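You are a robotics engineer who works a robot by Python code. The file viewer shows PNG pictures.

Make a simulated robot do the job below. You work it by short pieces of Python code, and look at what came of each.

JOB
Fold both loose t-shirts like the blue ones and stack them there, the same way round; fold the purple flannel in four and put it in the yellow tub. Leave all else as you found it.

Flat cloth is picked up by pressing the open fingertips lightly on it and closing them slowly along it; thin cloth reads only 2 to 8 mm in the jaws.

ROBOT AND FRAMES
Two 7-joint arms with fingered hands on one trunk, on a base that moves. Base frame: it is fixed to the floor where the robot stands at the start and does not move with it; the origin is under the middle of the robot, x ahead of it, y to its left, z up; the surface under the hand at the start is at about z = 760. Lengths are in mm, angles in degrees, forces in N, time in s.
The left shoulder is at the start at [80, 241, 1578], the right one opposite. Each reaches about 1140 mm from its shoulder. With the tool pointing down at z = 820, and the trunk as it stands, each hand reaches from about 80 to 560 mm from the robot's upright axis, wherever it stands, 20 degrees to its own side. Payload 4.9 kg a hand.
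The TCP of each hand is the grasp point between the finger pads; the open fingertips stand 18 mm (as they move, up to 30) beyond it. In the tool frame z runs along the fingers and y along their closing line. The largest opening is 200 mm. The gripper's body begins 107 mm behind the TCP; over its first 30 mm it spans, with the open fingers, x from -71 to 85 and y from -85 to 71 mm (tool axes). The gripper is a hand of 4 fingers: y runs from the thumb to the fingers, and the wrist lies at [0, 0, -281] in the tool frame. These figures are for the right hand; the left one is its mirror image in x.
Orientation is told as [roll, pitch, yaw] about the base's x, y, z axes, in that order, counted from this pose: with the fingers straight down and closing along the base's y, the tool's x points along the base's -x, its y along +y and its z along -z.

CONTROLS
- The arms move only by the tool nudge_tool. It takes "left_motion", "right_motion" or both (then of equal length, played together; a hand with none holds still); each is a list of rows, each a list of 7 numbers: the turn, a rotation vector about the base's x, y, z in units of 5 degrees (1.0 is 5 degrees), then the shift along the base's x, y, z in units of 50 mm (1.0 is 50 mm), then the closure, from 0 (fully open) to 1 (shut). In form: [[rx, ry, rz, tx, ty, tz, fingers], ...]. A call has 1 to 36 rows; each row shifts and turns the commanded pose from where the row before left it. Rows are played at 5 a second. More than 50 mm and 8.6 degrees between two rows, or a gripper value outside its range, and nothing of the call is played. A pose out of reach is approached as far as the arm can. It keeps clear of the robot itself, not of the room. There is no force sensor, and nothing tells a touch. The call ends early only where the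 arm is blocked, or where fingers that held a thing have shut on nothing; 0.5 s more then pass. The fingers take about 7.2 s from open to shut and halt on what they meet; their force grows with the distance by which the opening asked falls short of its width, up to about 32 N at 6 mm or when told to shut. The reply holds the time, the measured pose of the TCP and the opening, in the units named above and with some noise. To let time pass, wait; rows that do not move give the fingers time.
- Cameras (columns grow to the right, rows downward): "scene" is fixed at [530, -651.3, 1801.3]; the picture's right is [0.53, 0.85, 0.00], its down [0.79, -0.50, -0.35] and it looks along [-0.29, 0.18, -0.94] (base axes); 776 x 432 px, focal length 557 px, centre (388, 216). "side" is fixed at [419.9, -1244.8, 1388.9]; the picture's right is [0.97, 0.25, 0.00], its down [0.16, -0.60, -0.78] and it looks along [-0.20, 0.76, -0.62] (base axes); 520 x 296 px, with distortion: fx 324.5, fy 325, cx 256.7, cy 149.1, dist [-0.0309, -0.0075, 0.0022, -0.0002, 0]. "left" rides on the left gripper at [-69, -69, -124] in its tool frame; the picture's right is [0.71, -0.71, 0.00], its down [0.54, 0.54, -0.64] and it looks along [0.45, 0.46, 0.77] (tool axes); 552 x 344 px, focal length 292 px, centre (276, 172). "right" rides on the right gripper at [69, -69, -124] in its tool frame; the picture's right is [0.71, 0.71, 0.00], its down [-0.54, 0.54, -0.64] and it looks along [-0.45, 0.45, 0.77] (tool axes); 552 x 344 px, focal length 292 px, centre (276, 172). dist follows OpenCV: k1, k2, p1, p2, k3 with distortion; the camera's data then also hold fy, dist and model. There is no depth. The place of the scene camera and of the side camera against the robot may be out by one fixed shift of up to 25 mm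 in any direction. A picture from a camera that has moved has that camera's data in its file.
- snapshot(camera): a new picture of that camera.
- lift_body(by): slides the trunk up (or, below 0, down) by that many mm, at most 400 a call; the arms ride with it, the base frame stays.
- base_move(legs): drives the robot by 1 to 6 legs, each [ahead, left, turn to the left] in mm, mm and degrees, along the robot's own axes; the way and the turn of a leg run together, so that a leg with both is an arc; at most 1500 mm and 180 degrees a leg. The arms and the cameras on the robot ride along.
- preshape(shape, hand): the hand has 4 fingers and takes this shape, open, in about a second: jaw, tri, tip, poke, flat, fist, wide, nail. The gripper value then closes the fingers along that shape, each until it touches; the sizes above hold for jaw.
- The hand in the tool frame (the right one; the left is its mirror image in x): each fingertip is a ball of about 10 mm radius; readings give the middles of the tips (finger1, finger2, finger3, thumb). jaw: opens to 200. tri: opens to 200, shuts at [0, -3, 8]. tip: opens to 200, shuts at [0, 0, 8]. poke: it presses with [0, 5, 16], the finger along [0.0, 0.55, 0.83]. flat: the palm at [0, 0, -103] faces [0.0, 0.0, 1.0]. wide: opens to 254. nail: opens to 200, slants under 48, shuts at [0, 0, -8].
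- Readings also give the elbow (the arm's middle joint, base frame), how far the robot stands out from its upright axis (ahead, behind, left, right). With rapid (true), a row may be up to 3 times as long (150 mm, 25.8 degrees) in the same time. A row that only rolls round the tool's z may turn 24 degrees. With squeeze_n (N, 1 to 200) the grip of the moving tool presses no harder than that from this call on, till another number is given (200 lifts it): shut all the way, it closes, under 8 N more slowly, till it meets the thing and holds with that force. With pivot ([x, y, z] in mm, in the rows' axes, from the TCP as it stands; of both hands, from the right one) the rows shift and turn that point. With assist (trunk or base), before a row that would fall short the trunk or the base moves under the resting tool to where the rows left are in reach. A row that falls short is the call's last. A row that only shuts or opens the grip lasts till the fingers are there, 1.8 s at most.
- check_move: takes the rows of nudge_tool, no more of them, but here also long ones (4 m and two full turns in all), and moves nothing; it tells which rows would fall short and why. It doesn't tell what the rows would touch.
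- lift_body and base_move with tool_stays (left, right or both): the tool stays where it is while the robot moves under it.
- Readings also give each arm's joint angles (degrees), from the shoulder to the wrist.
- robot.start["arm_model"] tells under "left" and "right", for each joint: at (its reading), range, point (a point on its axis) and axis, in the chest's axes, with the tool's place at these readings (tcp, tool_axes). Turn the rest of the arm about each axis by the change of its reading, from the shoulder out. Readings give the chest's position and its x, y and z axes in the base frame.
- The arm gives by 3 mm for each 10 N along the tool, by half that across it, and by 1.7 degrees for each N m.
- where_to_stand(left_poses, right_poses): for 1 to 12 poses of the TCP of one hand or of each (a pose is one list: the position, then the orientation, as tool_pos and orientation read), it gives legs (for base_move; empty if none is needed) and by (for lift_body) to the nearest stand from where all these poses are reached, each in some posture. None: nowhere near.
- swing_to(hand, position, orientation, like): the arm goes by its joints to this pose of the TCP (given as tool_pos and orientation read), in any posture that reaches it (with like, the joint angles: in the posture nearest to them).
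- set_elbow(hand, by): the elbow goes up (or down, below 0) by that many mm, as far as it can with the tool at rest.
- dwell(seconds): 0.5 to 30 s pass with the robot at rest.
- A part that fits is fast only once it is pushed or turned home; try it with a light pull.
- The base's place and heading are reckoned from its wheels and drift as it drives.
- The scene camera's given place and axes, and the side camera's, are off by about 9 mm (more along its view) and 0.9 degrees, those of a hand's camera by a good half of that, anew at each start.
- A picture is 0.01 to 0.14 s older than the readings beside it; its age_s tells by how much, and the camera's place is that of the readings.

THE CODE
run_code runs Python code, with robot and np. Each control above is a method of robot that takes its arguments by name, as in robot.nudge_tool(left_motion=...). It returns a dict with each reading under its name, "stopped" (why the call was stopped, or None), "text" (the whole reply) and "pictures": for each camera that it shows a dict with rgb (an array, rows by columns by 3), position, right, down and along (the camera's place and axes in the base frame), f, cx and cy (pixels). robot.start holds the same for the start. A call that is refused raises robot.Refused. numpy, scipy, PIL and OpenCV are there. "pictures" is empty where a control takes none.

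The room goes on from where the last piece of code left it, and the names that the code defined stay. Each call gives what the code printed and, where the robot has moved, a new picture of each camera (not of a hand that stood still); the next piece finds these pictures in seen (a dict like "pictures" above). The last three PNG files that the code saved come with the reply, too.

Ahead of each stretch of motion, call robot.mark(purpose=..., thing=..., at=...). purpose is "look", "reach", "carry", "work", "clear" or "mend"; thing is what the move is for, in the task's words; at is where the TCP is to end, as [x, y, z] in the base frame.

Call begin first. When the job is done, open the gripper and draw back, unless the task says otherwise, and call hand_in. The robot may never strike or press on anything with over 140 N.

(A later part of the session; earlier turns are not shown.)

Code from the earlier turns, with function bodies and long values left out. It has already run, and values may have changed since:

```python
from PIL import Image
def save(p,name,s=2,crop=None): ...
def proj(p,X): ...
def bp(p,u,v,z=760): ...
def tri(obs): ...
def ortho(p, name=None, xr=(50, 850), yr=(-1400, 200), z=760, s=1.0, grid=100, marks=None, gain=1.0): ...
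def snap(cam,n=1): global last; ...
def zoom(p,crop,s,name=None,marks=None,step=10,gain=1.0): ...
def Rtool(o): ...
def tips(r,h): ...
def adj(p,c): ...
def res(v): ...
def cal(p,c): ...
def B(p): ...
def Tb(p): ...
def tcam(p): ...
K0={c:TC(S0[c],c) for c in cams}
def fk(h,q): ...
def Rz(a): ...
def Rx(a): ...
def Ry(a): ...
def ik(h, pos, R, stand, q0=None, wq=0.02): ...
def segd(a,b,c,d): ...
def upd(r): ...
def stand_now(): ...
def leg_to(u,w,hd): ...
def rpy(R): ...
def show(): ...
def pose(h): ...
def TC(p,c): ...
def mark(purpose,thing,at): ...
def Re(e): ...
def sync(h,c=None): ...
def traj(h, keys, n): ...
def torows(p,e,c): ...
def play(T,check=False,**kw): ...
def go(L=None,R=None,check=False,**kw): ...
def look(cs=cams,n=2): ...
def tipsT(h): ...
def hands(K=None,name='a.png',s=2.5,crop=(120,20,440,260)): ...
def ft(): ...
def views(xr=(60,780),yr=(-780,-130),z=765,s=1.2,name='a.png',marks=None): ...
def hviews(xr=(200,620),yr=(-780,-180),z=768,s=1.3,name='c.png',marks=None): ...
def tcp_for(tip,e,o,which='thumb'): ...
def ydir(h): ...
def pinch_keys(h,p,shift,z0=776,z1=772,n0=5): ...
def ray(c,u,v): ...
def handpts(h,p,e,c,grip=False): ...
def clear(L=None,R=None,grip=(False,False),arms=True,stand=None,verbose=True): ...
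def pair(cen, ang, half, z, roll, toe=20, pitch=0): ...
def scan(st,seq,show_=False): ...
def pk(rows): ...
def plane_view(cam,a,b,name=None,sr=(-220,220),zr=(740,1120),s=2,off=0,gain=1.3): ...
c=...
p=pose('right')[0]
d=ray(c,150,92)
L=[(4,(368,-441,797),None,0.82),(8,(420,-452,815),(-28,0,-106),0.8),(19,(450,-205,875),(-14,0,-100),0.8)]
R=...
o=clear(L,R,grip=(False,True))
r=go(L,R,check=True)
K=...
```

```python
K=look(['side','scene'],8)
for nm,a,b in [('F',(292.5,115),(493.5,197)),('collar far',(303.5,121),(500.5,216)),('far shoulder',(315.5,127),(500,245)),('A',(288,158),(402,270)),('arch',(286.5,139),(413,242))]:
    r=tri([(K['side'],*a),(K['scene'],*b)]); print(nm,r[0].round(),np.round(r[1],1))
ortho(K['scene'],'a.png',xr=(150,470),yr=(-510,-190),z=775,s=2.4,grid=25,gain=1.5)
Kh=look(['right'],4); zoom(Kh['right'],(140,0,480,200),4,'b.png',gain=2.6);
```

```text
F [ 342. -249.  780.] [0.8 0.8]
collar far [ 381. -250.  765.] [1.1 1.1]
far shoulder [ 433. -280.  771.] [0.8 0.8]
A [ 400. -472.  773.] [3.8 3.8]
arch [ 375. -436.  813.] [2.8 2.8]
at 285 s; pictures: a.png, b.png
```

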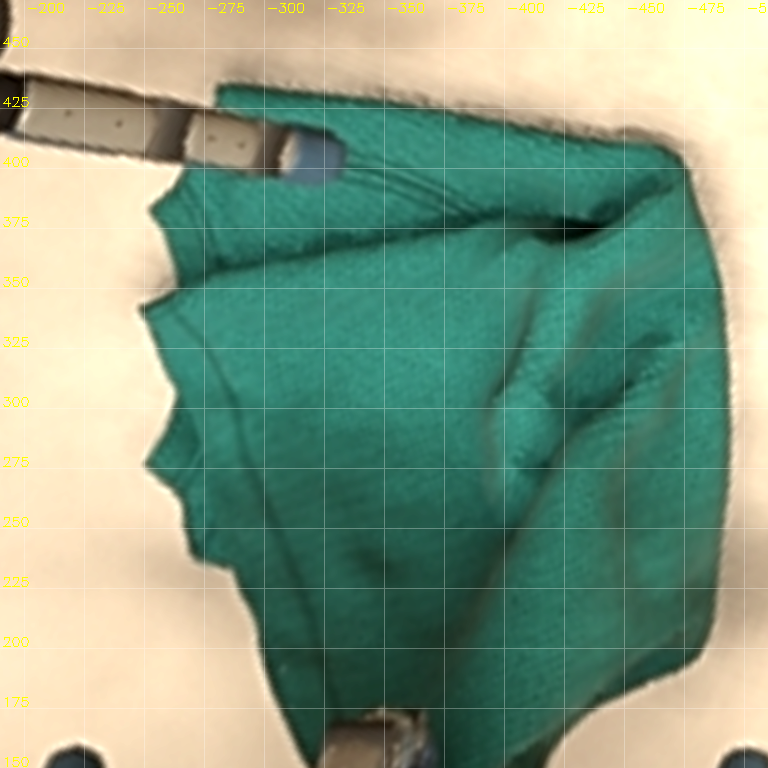

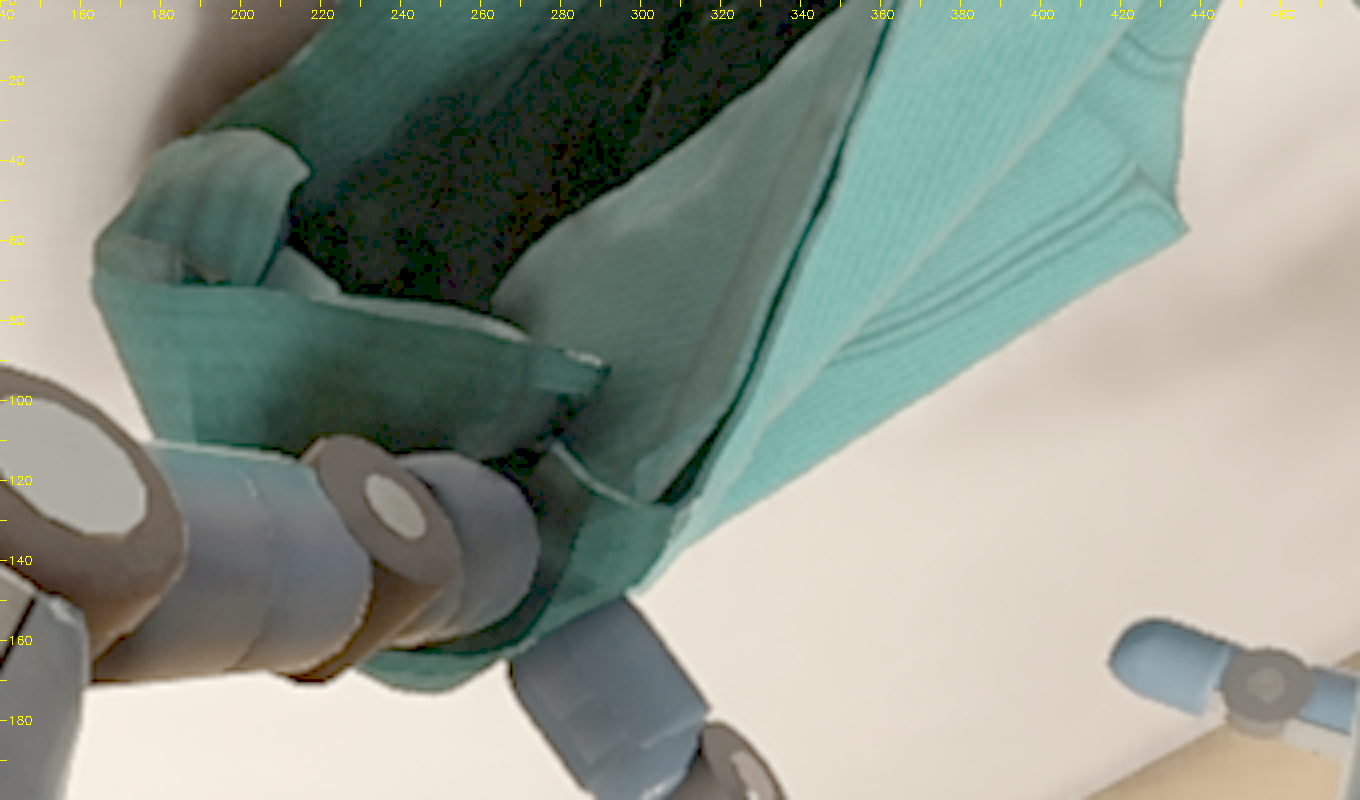

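```python
Image.fromarray(np.hstack([zoom(K['side'],(240,75,320,135),11,gain=1.7),zoom(K['scene'],(405,120,515,225),6.286,gain=1.7)[:660]])).save('c.png')
def curve3d(ca,pa,cb,poly,zr=(760,1100)):
    # points pa seen in ca, matched to polyline poly in cb
    poly=np.array(poly,float); dense=np.vstack([np.linspace(poly[i],poly[i+1],30) for i in range(len(poly)-1)]); out=[]
    for u,v in pa:
        X=np.array([bp(ca,u,v,z) for z in np.arange(*zr,1.0)]); uv=proj(cb,X)
        D=np.linalg.norm(uv[:,None]-dense[None],axis=2).min(1); i=D.argmin(); out.append(np.r_[X[i],D[i]])
    return np.array(out)
print(curve3d(K['scene'],[(493.5,197),(486,190),(478,183),(468,171),(452,158),(440,146),(428,135)],K['side'],[(292.5,115),(287,117),(280,116.5),(273,112),(266,105),(260,97),(251,86)]).round())
```

```text
[[ 343. -249.  779.    0.]
 [ 321. -253.  769.    0.]
 [ 302. -261.  771.    0.]
 [ 278. -275.  792.    0.]
 [ 258. -305.  839.    0.]
 [ 243. -327.  879.    0.]
 [ 230. -347.  915.    0.]]
at 285 s; pictures: c.png
```

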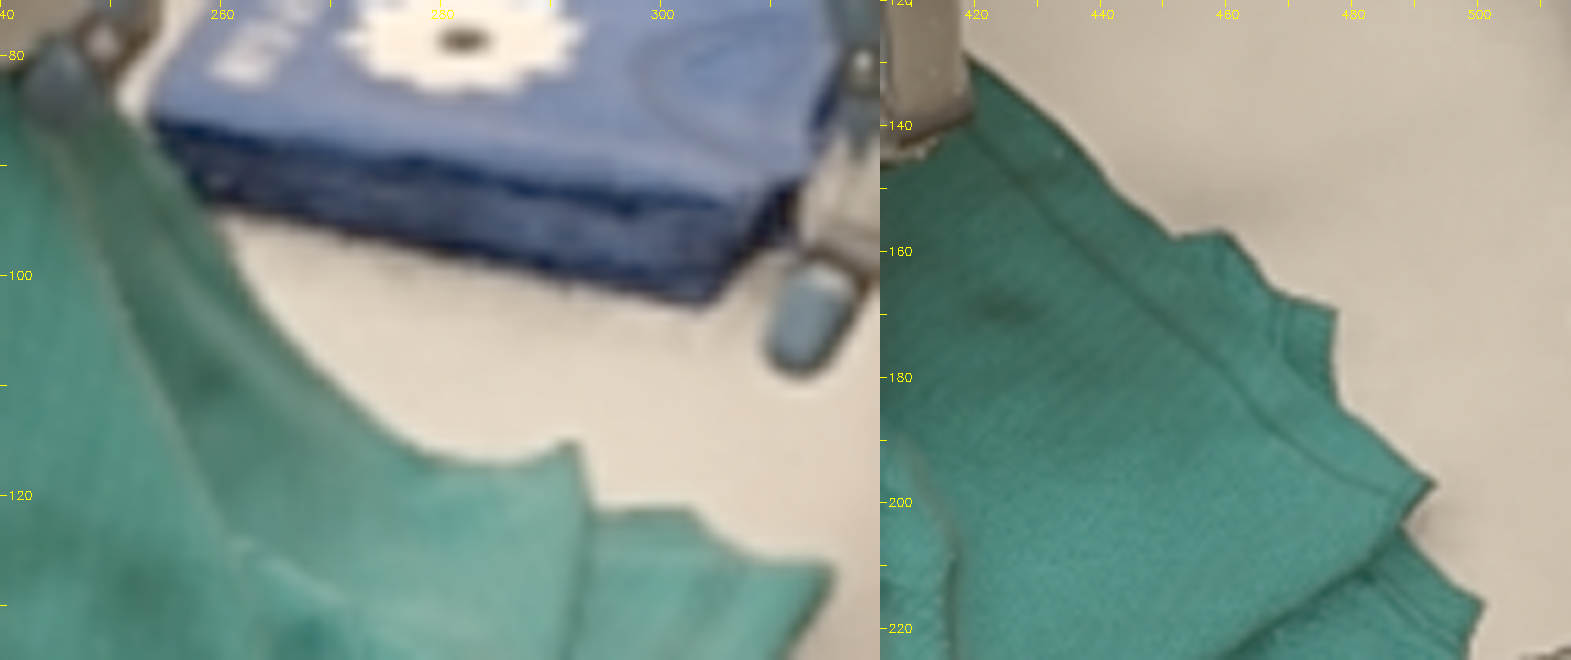

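```python
e0=(-11,0,-30); e1=(-24,0,-30)
p0=tcp_for((352,-232,772),e0,38,'f2'); p1=tcp_for((336,-260,773.5),e1,4,'f2'); print(p0,p1)
L=[(9,(375,-235,835),(-12,0,-48),0.81),(14,p0+[0,0,28],e0,0.81)]
R=[(8,(222,-395,950),(14,18,-90),None)]
o=clear(L,R,grip=(False,True)); r=go(L,R,check=True)
if 'every row is in reach' in r['text'] and o[:,1].min()>10:
    mark('reach','green t-shirt far hem corner',p1)
    go(L,R)
    Kh=look(['left'],3); K=look(['side','scene'],3)
    Image.fromarray(np.hstack([ortho(Kh['left'],None,xr=(250,440),yr=(-360,-190),z=775,s=4,grid=25,gain=1.3,marks=list(tipsT('left'))),zoom(Kh['left'],(120,0,420,253),3.004,gain=1.5)[:760]])).save('b.png')
```

```text
[ 338.5 -255.3  785.4] [ 332.1 -266.7  785.7]
gap [126 132 133 130 126 123 121 118 112 103  92  80  70  62  59]
zmin 788.0 896.0
ikerr 0.0 0.0 L j6 -97.0 -73.0 j7 -0.0 81.0 R j6 -76.0 -66.0 j7 23.0 36.0
left max step mm/deg 13.3 7.8 rows 14
right max step mm/deg 0.0 3.3 rows 14
every row is in reach
left fingertips at the last pose, as now bent (base frame): [[418.0, -390.0, 827.0], [318.0, -281.0, 801.0], [189.0, -213.0, 825.0], [282.0, -327.0, 812.0]]
right fingertips at the last pose, as now bent (base frame): [[183.0, -316.0, 980.0], [177.0, -428.0, 950.0], [154.0, -535.0, 909.0], [156.0, -423.0, 944.0]]
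left max step mm/deg 13.3 7.8 rows 14
right max step mm/deg 0.0 3.3 rows 14
left err [-0.4  0.3  0.7]
right err [ 0.1 -0.   0.3]
left T [ 338.1 -255.   814.1] rpy [-11.1   0.1 -29.8] w 38.8 q [-39. -22.  26.  91.  22. -73.  82.] elb [  22.  -56. 1260.]
right T [ 222.1 -395.   950.3] rpy [ 13.8  17.4 -90. ] w 19.2 q [-21. -29. -18. 114.   3. -67.  22.] elb [-221. -643. 1278.]
t 288.0 stand [ -54.3 -382.2  -14.9 1689.1] stopped None
at 288 s; pictures: scene, right, left, side, b.png
```

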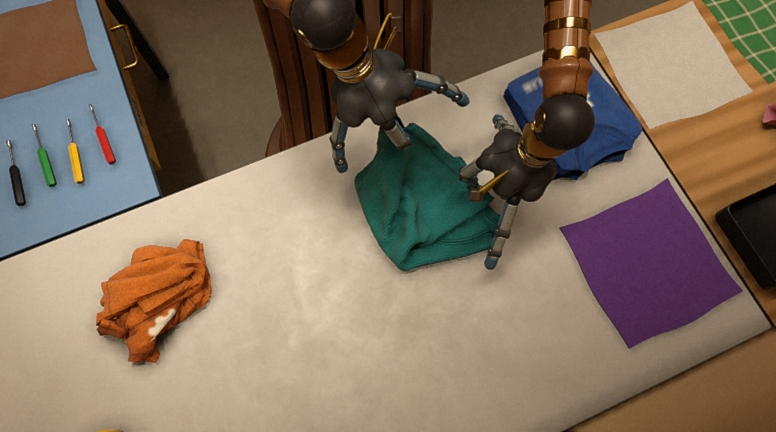

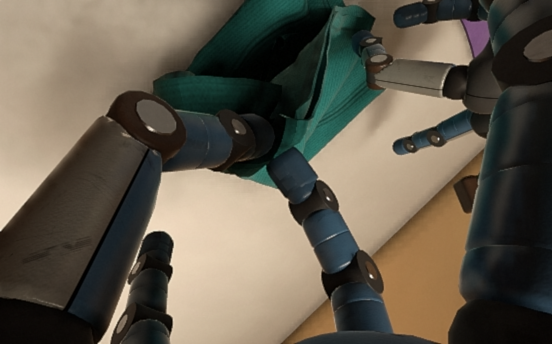

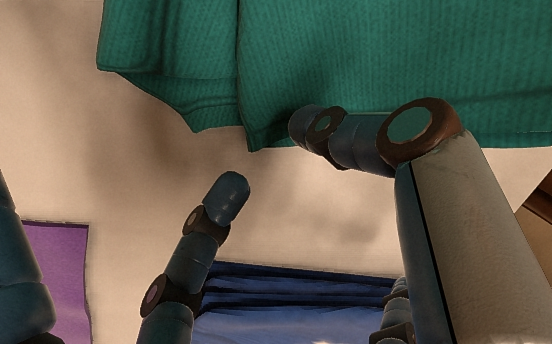

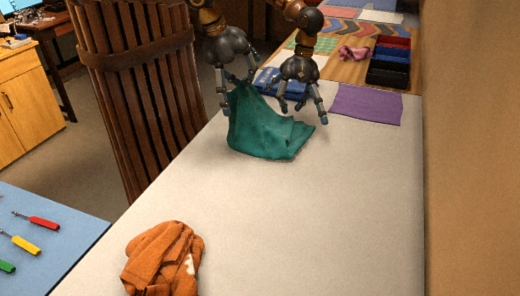

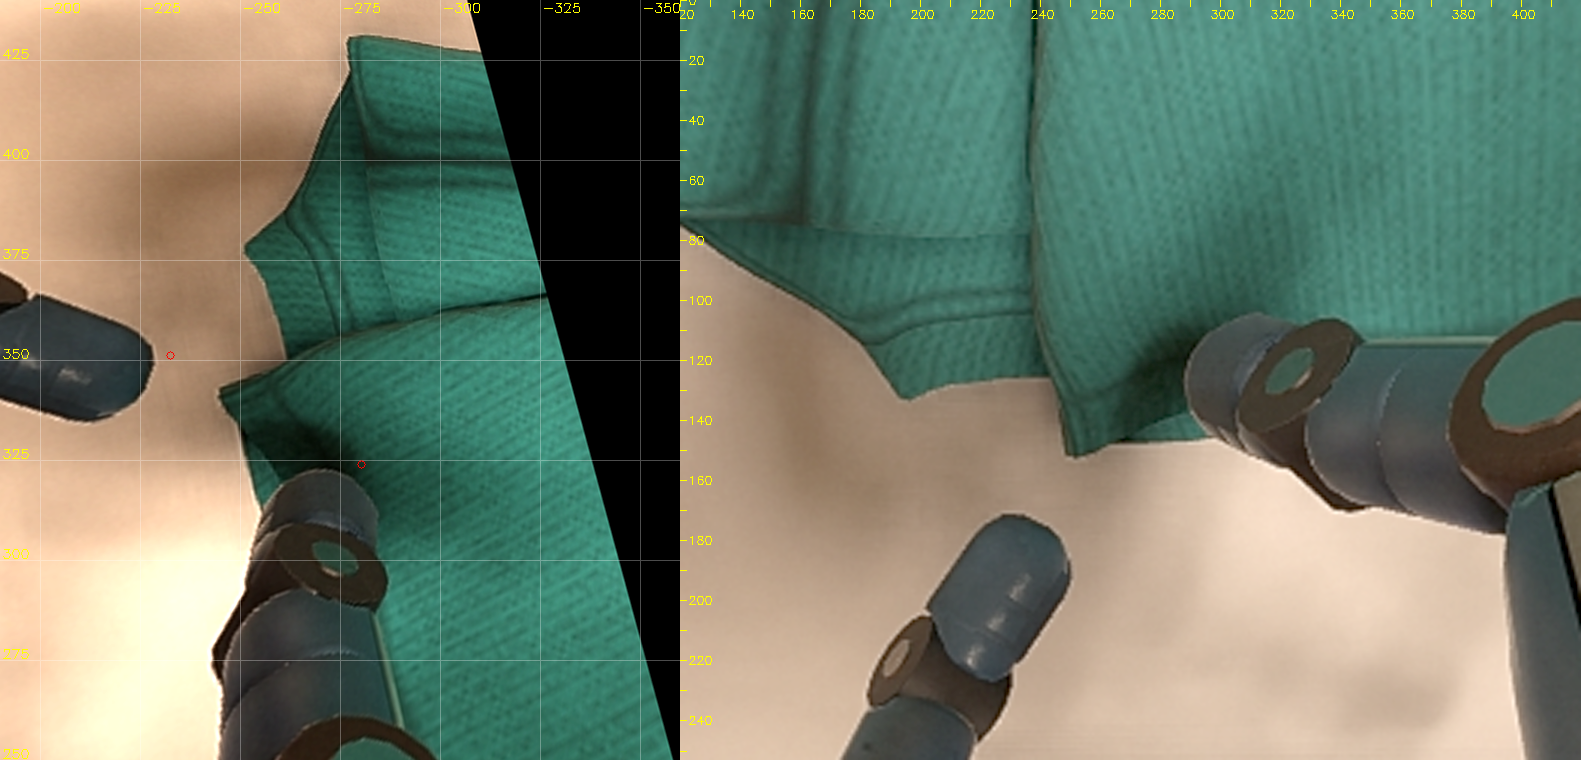

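```python
e0=(-8,0,-24); e1=(-22,0,-24)
p0=tcp_for((350,-230,771.5),e0,36,'f2'); p1=tcp_for((338,-259,773),e1,2,'f2'); pm=tcp_for((344,-244,771),(-11,0,-24),18,'f2'); print(p0,pm,p1)
L=[(4,p0,e0,0.82),(8,pm,(-11,0,-24),0.91),(12,p1,e1,1.0),(16,None,None,1.0),(21,p1+[6,-2,30],None,1.0)]
go(L,None,squeeze_n=9); ft()
Kh=look(['left','right'],3); K=look(['side','scene'],3)
Image.fromarray(np.hstack([zoom(Kh['right'],(260,0,460,169),4.5,gain=2),zoom(Kh['left'],(120,0,420,253),3.004,gain=1.5)[:760]])).save('b.png')
```

```text
[ 339.2 -254.3  783.3] [ 337.  -259.6  782.5] [ 335.1 -265.6  784.5]
left max step mm/deg 10.3 3.7 rows 21
left err [-0.3  1.6  0.7]
left T [ 340.8 -265.9  815.2] rpy [-21.8   0.1 -23.9] w 15.2 q [-36. -20.  31.  87.  33. -74.  77.] elb [  26.  -66. 1256.]
right T [ 222.2 -395.1  950.2] rpy [ 13.8  17.4 -90. ] w 19.2 q [-21. -29. -18. 114.   3. -67.  22.] elb [-221. -643. 1278.]
t 292.5 stand [ -54.3 -382.2  -14.9 1689.2] stopped None
tips L [-115.6   -0.3    6.4    0.     9.7    3.1  116.3    0.2    6.    -0.9  -11.     4.8] 
tips R [ 115.3    0.2    6.1   -0.4    9.8    2.5 -116.     0.8    5.8    0.3  -12.9    4.2]
at 293 s; pictures: scene, left, side, b.png
```

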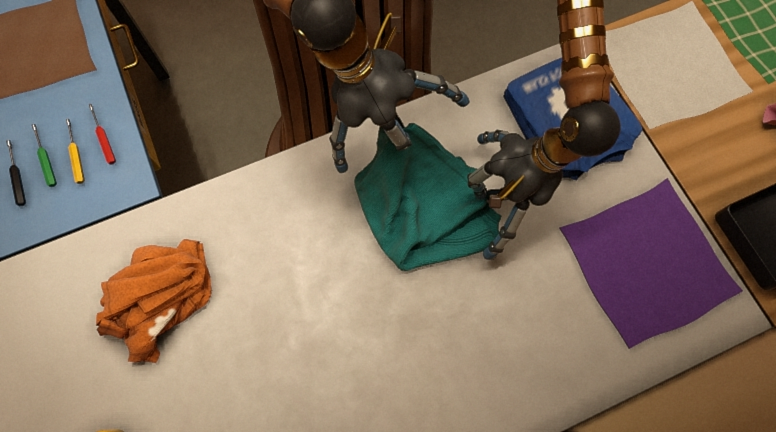

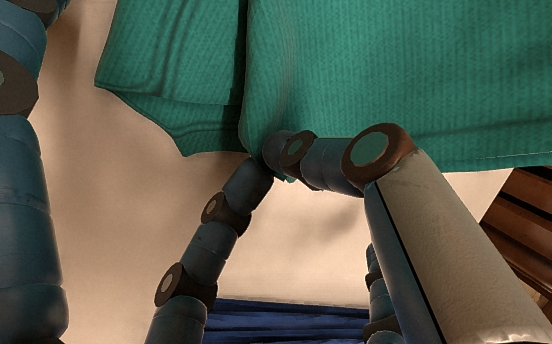

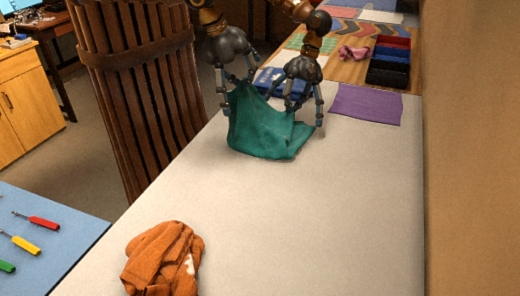

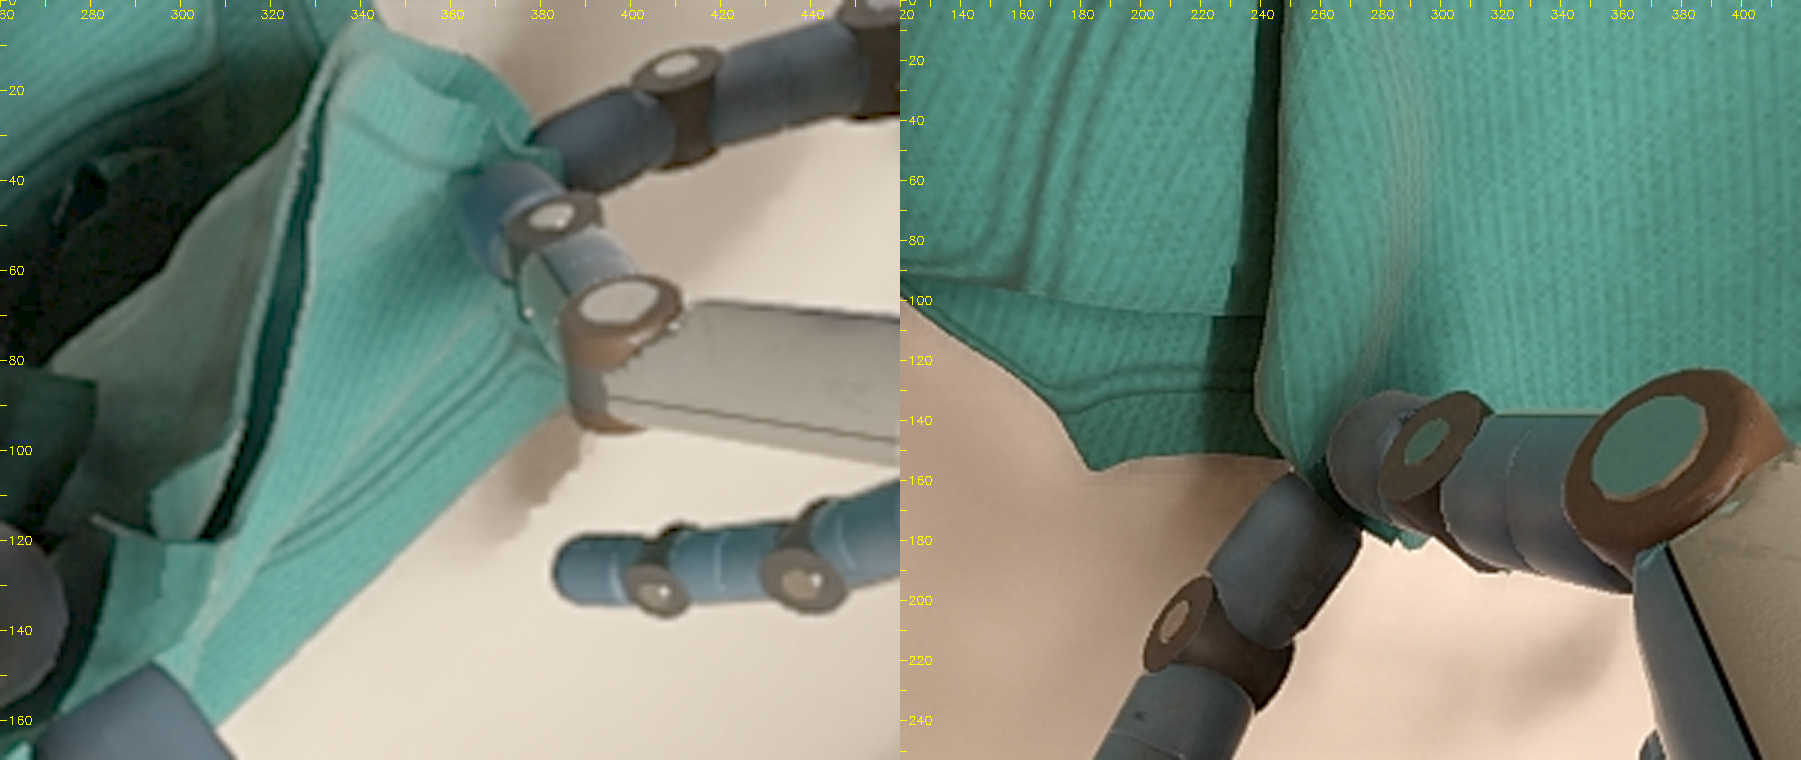

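```python
ortho(K['scene'],'a.png',xr=(80,520),yr=(-1080,-600),z=790,s=1.5,grid=50,gain=1.3)
L=[(8,(392,-365,925),(-12,0,-55),None),(14,(395,-490,968),(-4,-8,-62),None),(21,(392,-650,905),(2,-8,-62),None),(28,(388,-738,790),(4,0,-60),None)]
R=[(8,(205,-400,945),(14,10,-100),None),(14,(203,-500,965),(12,5,-108),None),(21,(200,-650,905),(8,0,-116),None),(28,(196,-728,792),(4,0,-118),None)]
s=list(stand_now()); s[3]-=90
o=clear(L,R,grip=(True,True),stand=s)
```

```text
gap [74 74 76 80 81 76 78 81 80 78 78 79 78 77 76 73 70 67 65 62 59 56 54 53 51 48 48 49 49]
zmin 769.0 771.0
ikerr 0.0 0.0 L j6 -107.0 -72.0 j7 70.0 90.0 R j6 -88.0 -76.0 j7 16.0 40.0
at 293 s; pictures: a.png
```

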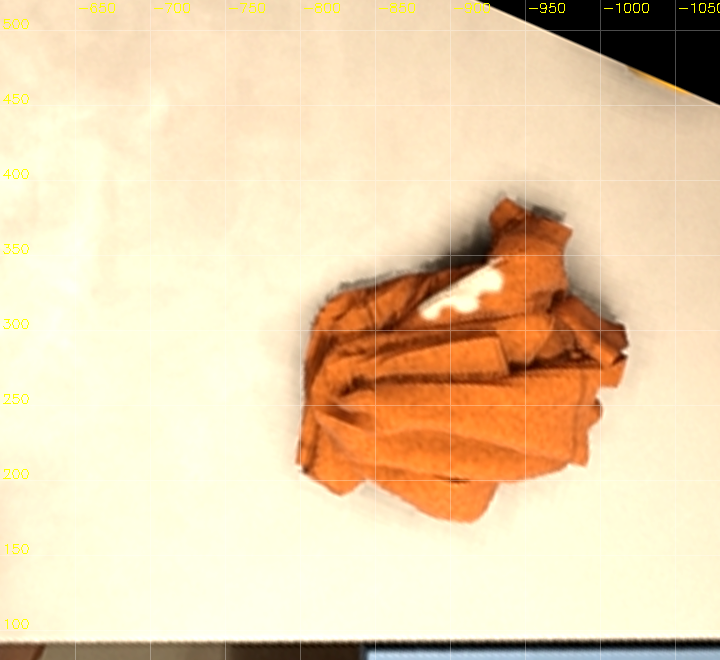

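```python
mark('work','green t-shirt hem half',L[-1][1])
upd(robot.lift_body(by=-90,tool_stays='both')); show()
r=go(L,R,check=True)
if 'every row is in reach' in r['text']:
    go(L,R)
    K=views(xr=(80,520),yr=(-860,-200),z=768,s=1.2)
```

```text
left T [ 340.7 -266.3  815.7] rpy [-21.8   0.1 -23.9] w 15.2 q [-36. -24.  30. 103.  34. -84.  84.] elb [   4.  -42. 1176.]
right T [ 221.6 -395.5  950.7] rpy [ 13.8  17.5 -90. ] w 19.2 q [-21. -30. -20. 127.   1. -79.  23.] elb [-228. -641. 1191.]
t 294.5 stand [ -54.3 -382.2  -14.9 1598.9] stopped None
left max step mm/deg 27.5 5.6 rows 28
right max step mm/deg 26.1 2.1 rows 28
every row is in reach
left fingertips at the last pose, as now bent (base frame): [[330.0, -894.0, 784.0], [294.0, -784.0, 788.0], [242.0, -680.0, 785.0], [276.0, -792.0, 785.0]]
right fingertips at the last pose, as now bent (base frame): [[164.0, -659.0, 786.0], [104.0, -759.0, 790.0], [30.0, -848.0, 787.0], [86.0, -746.0, 787.0]]
left max step mm/deg 27.5 5.6 rows 28
right max step mm/deg 26.1 2.1 rows 28
left err [-0.6 -0.7  0.4]
right err [-0.  -0.5  0.2]
left T [ 387.4 -738.7  790.4] rpy [  4.2   0.  -60. ] w 15.2 q [-57.  32.  20.  41. -15. -72.  90.] elb [ 179. -423. 1240.]
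right T [ 196.  -728.5  792.2] rpy [   4.    -0.4 -117.9] w 19.2 q [ -9. -27.   8. 108.   2. -77.  15.] elb [-209. -625. 1183.]
t 301.1 stand [ -54.3 -382.2  -14.9 1598.7] stopped None
at 301 s; pictures: scene, right, left, side, a.png
```

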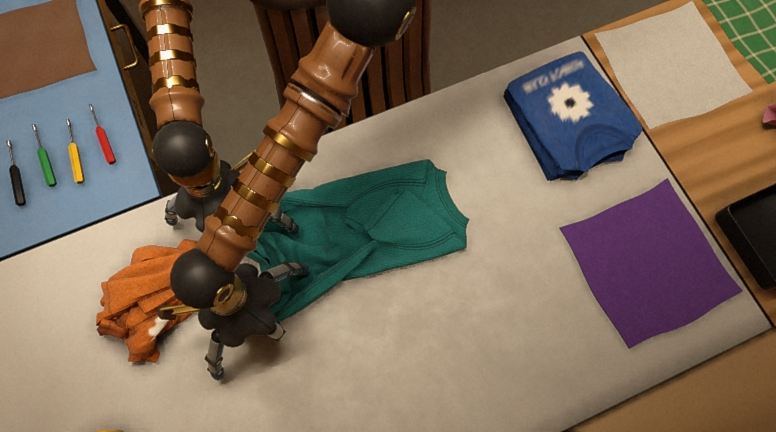

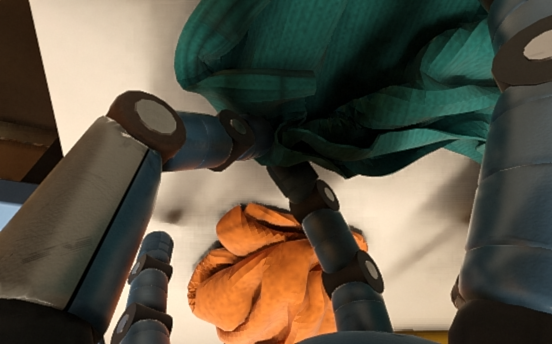

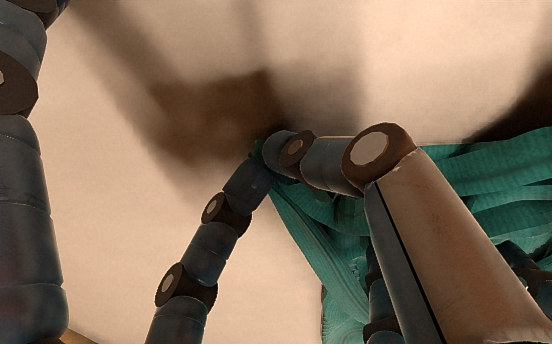

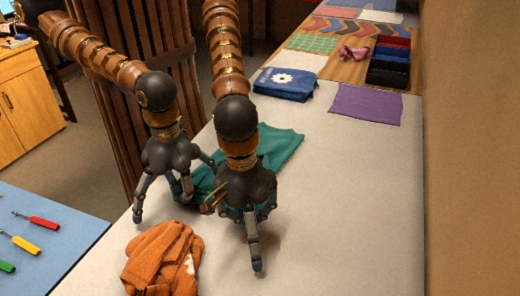

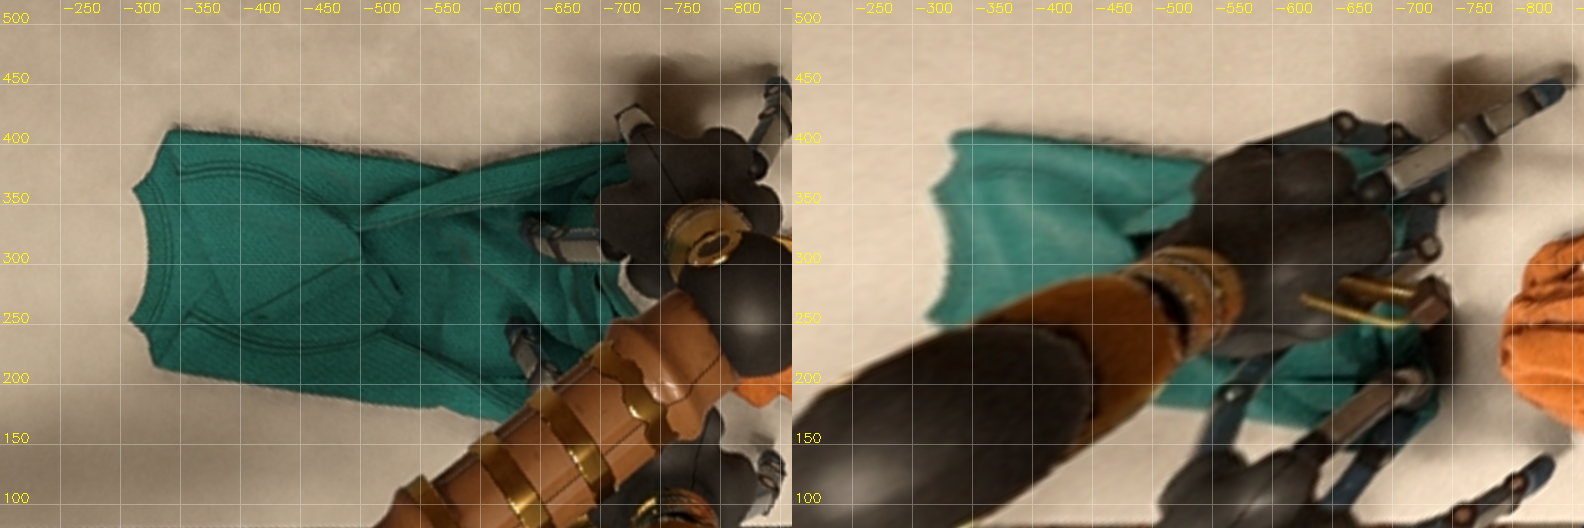

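```python
L=[(4,(388,-738,792),None,0.84),(12,(400,-715,905),(4,0,-70),0.78)]
R=[(4,(196,-728,792),None,0.84),(12,(150,-680,905),(8,0,-122),0.78)]
o=clear(L,R)
if o[:,1].min()>0:
    mark('clear','green t-shirt',L[-1][1]); go(L,R)
    K=look(['scene','side'],3); Kh=look(['left','right'],3)
    Image.fromarray(np.hstack([ortho(k,None,xr=(80,480),yr=(-820,-440),z=768,s=1.5,grid=50,gain=g) for k,g in ((K['scene'],1.4),(Kh['left'],1.3),(Kh['right'],1.5))])).save('a.png')
```

```text
gap [28 28 28 28 28 31 39 51 64 70 75 79 81]
zmin 769.0 770.0
ikerr 0.0 0.0 L j6 -92.0 -72.0 j7 77.0 90.0 R j6 -82.0 -76.0 j7 15.0 24.0
left max step mm/deg 21.1 1.8 rows 12
right max step mm/deg 24.1 1.0 rows 12
left err [-0.5  0.6  0.4]
right err [ 0.  -0.6 -0.3]
left T [ 399.5 -714.4  905.4] rpy [  4.2   0.3 -70. ] w 44.0 q [-59.  24.  18.  70. -12. -92.  76.] elb [ 157. -376. 1208.]
right T [ 150.  -680.6  904.7] rpy [   7.7   -0.2 -121.5] w 44.8 q [ -8. -39.   1. 129.  -3. -83.  24.] elb [-290. -607. 1228.]
t 305.1 stand [ -54.3 -382.2  -14.9 1599.5] stopped None
at 305 s; pictures: scene, right, left, side, a.png
```

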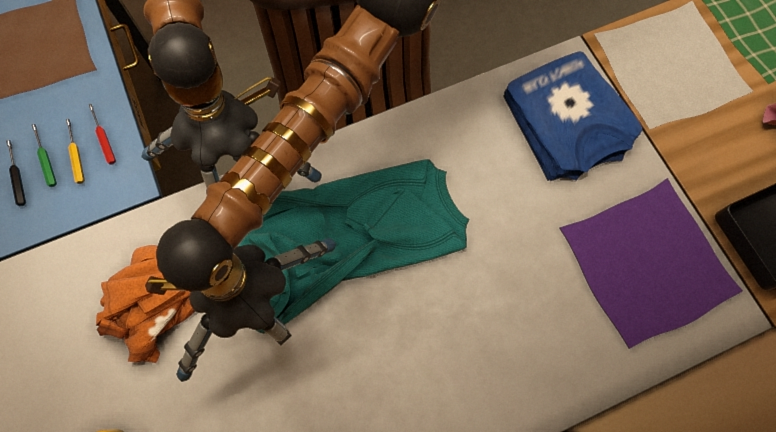

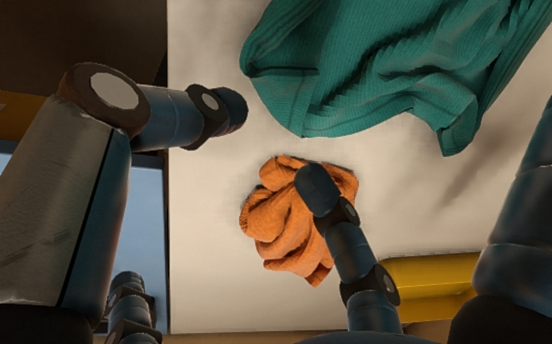

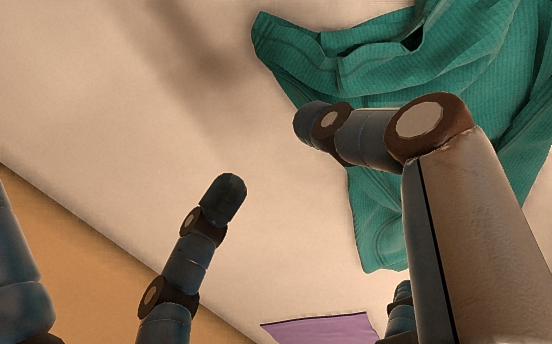

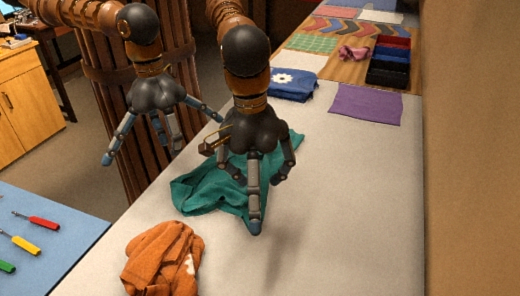

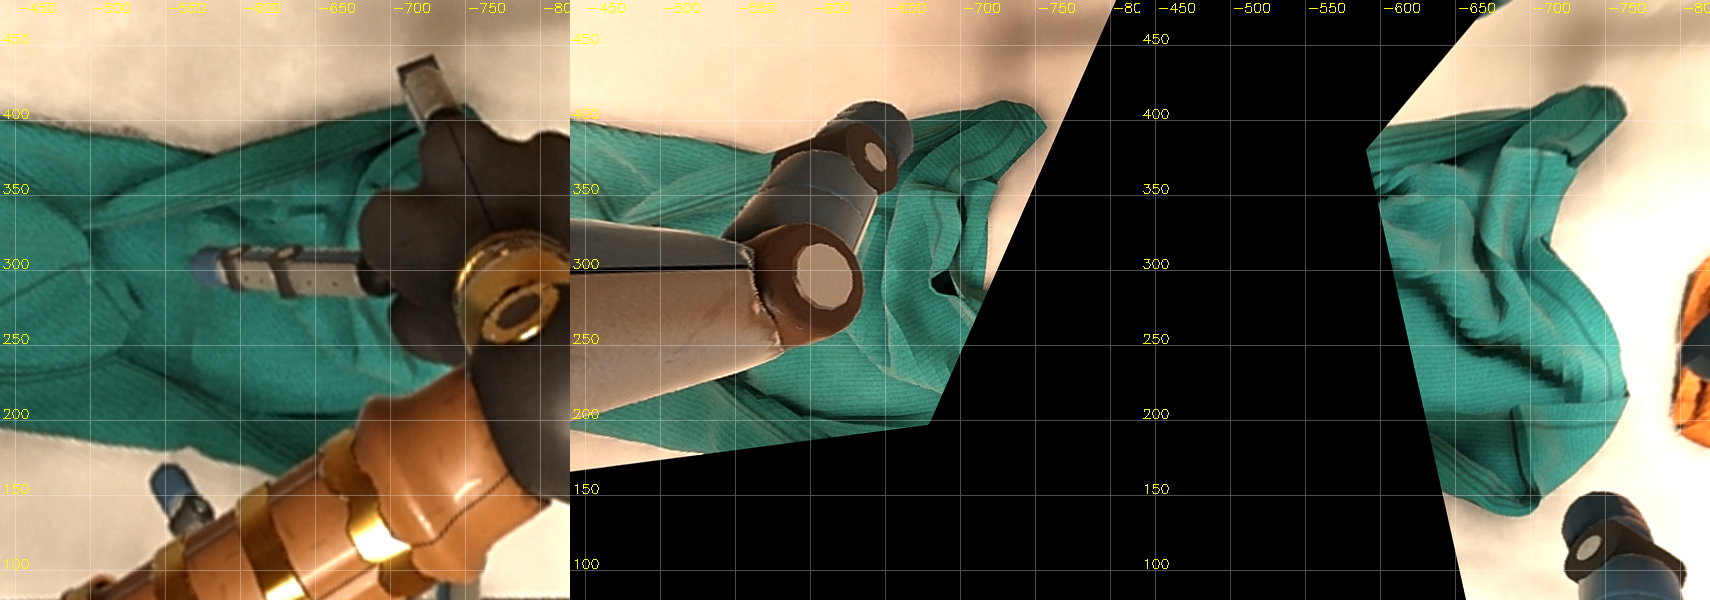

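```python
Kh=look(['left','right'],6); K=look(['side'],6)
zoom(Kh['right'],(220,0,552,170),4.8,'a.png',gain=2.0)
zoom(Kh['left'],(230,0,552,200),4.8,'b.png',gain=1.7)
zoom(K['side'],(155,115,315,240),8,'c.png',gain=1.7);
```

```text
at 305 s; pictures: a.png, b.png, c.png
```

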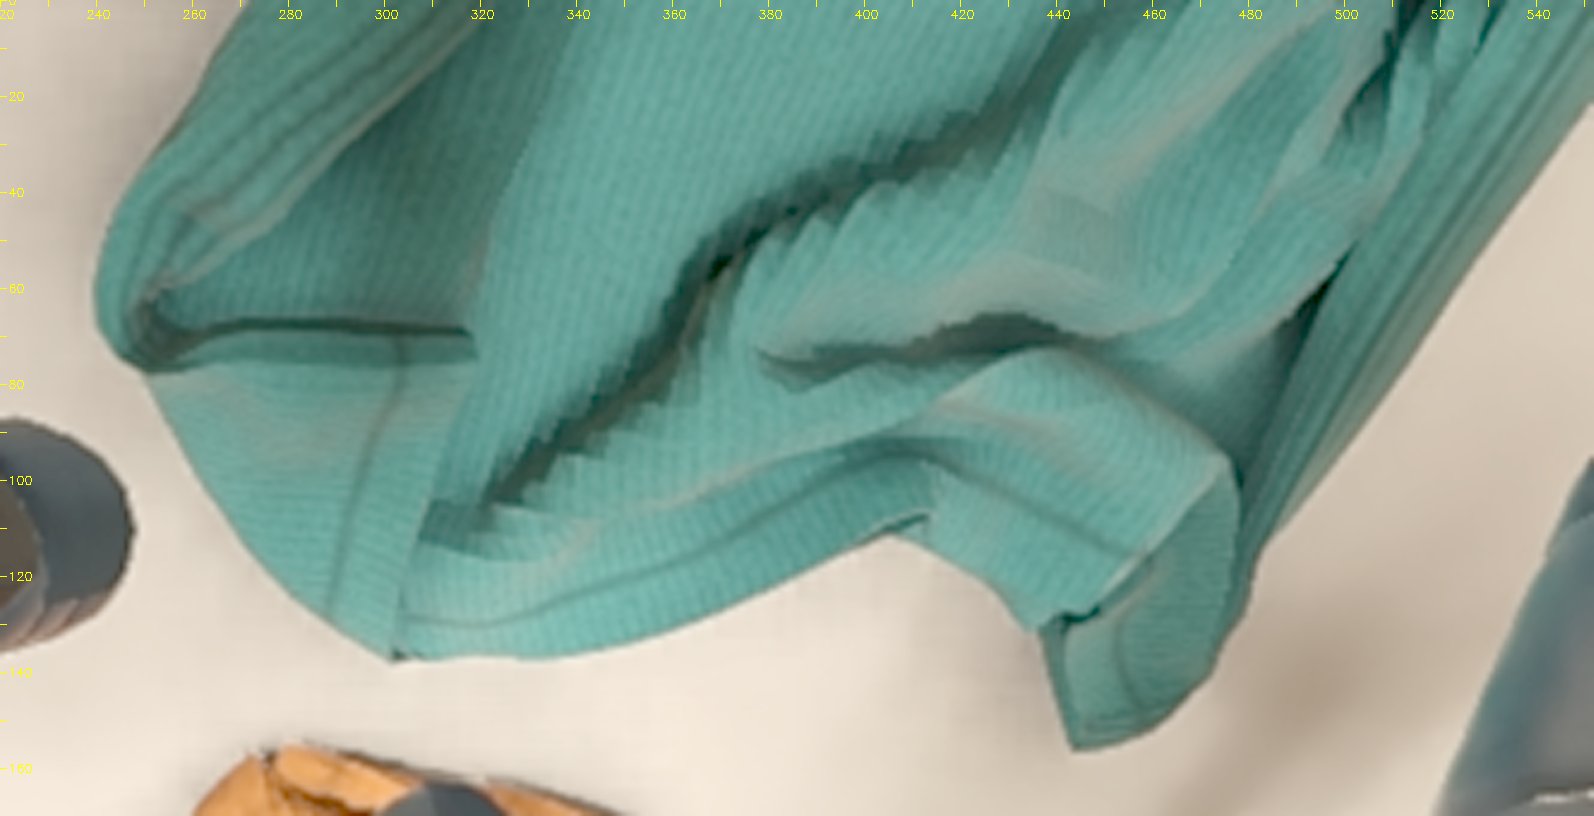

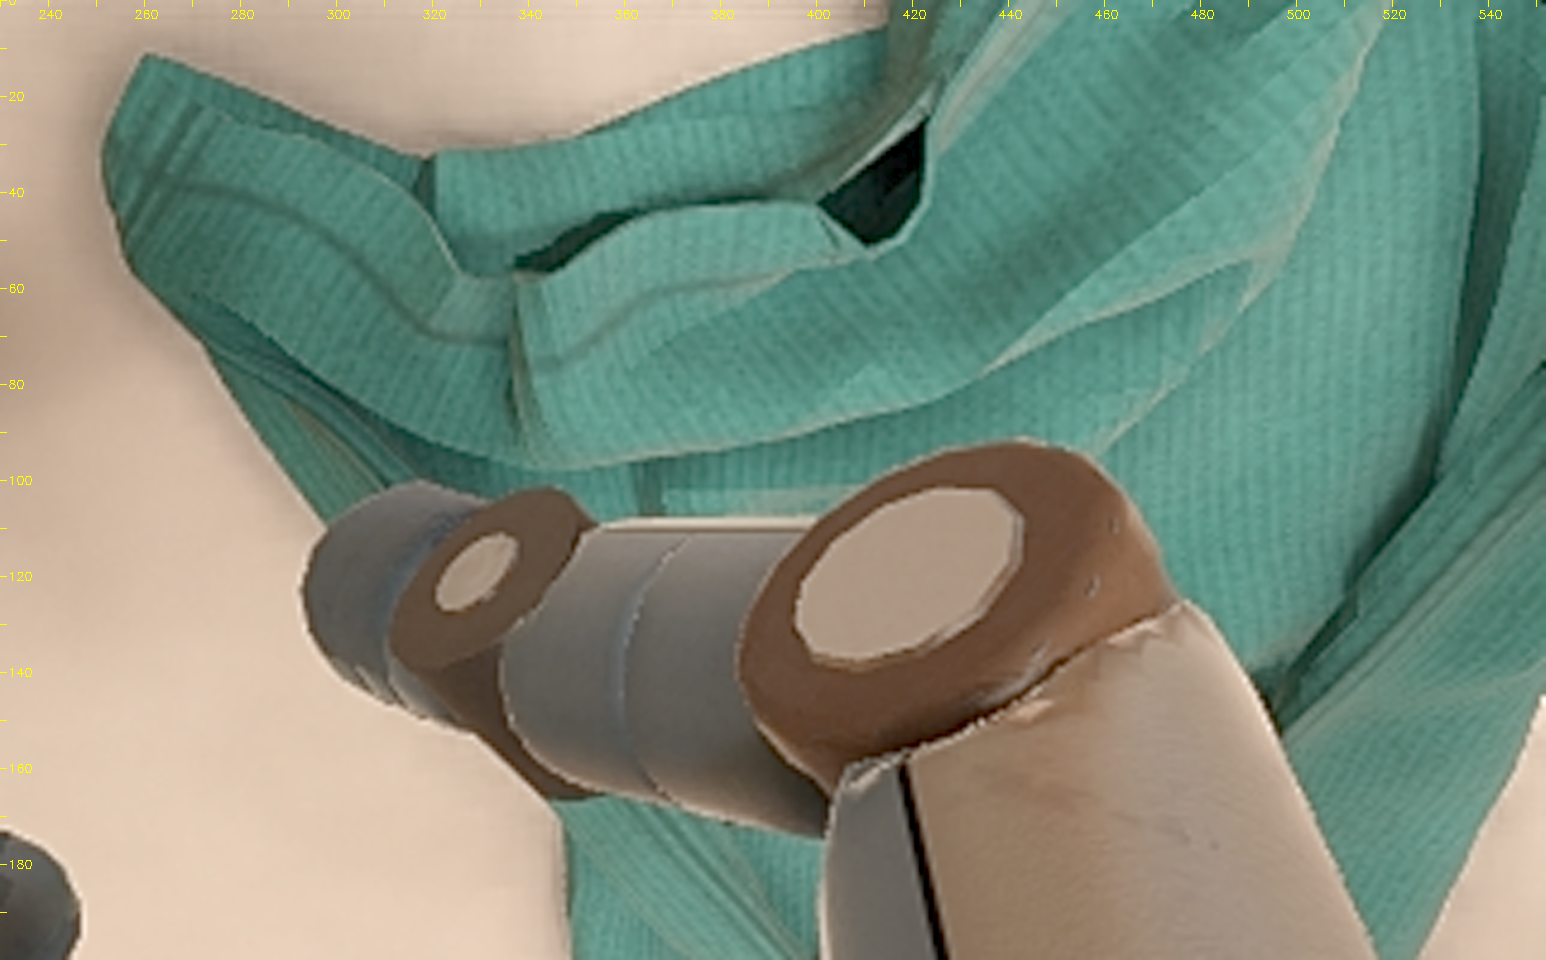

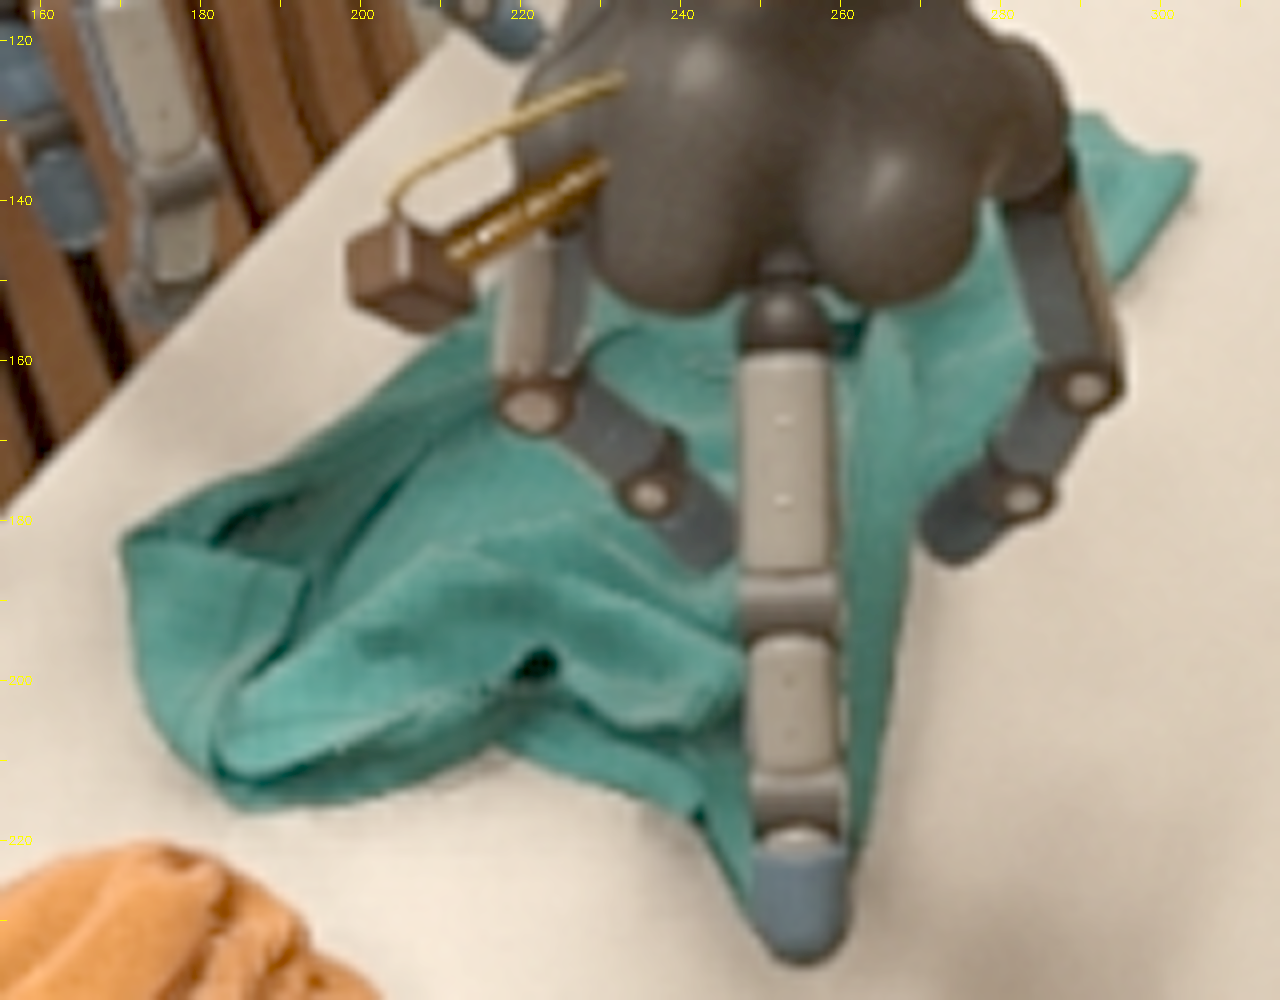

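```python
ortho(K0['scene'],'a.png',xr=(60,800),yr=(-900,-100),z=764,s=1.3,grid=50,gain=1.3)
ortho(K0['side'],'b.png',xr=(60,800),yr=(-900,-100),z=764,s=1.3,grid=50,gain=1.2);
```

```text
at 305 s; pictures: a.png, b.png
```

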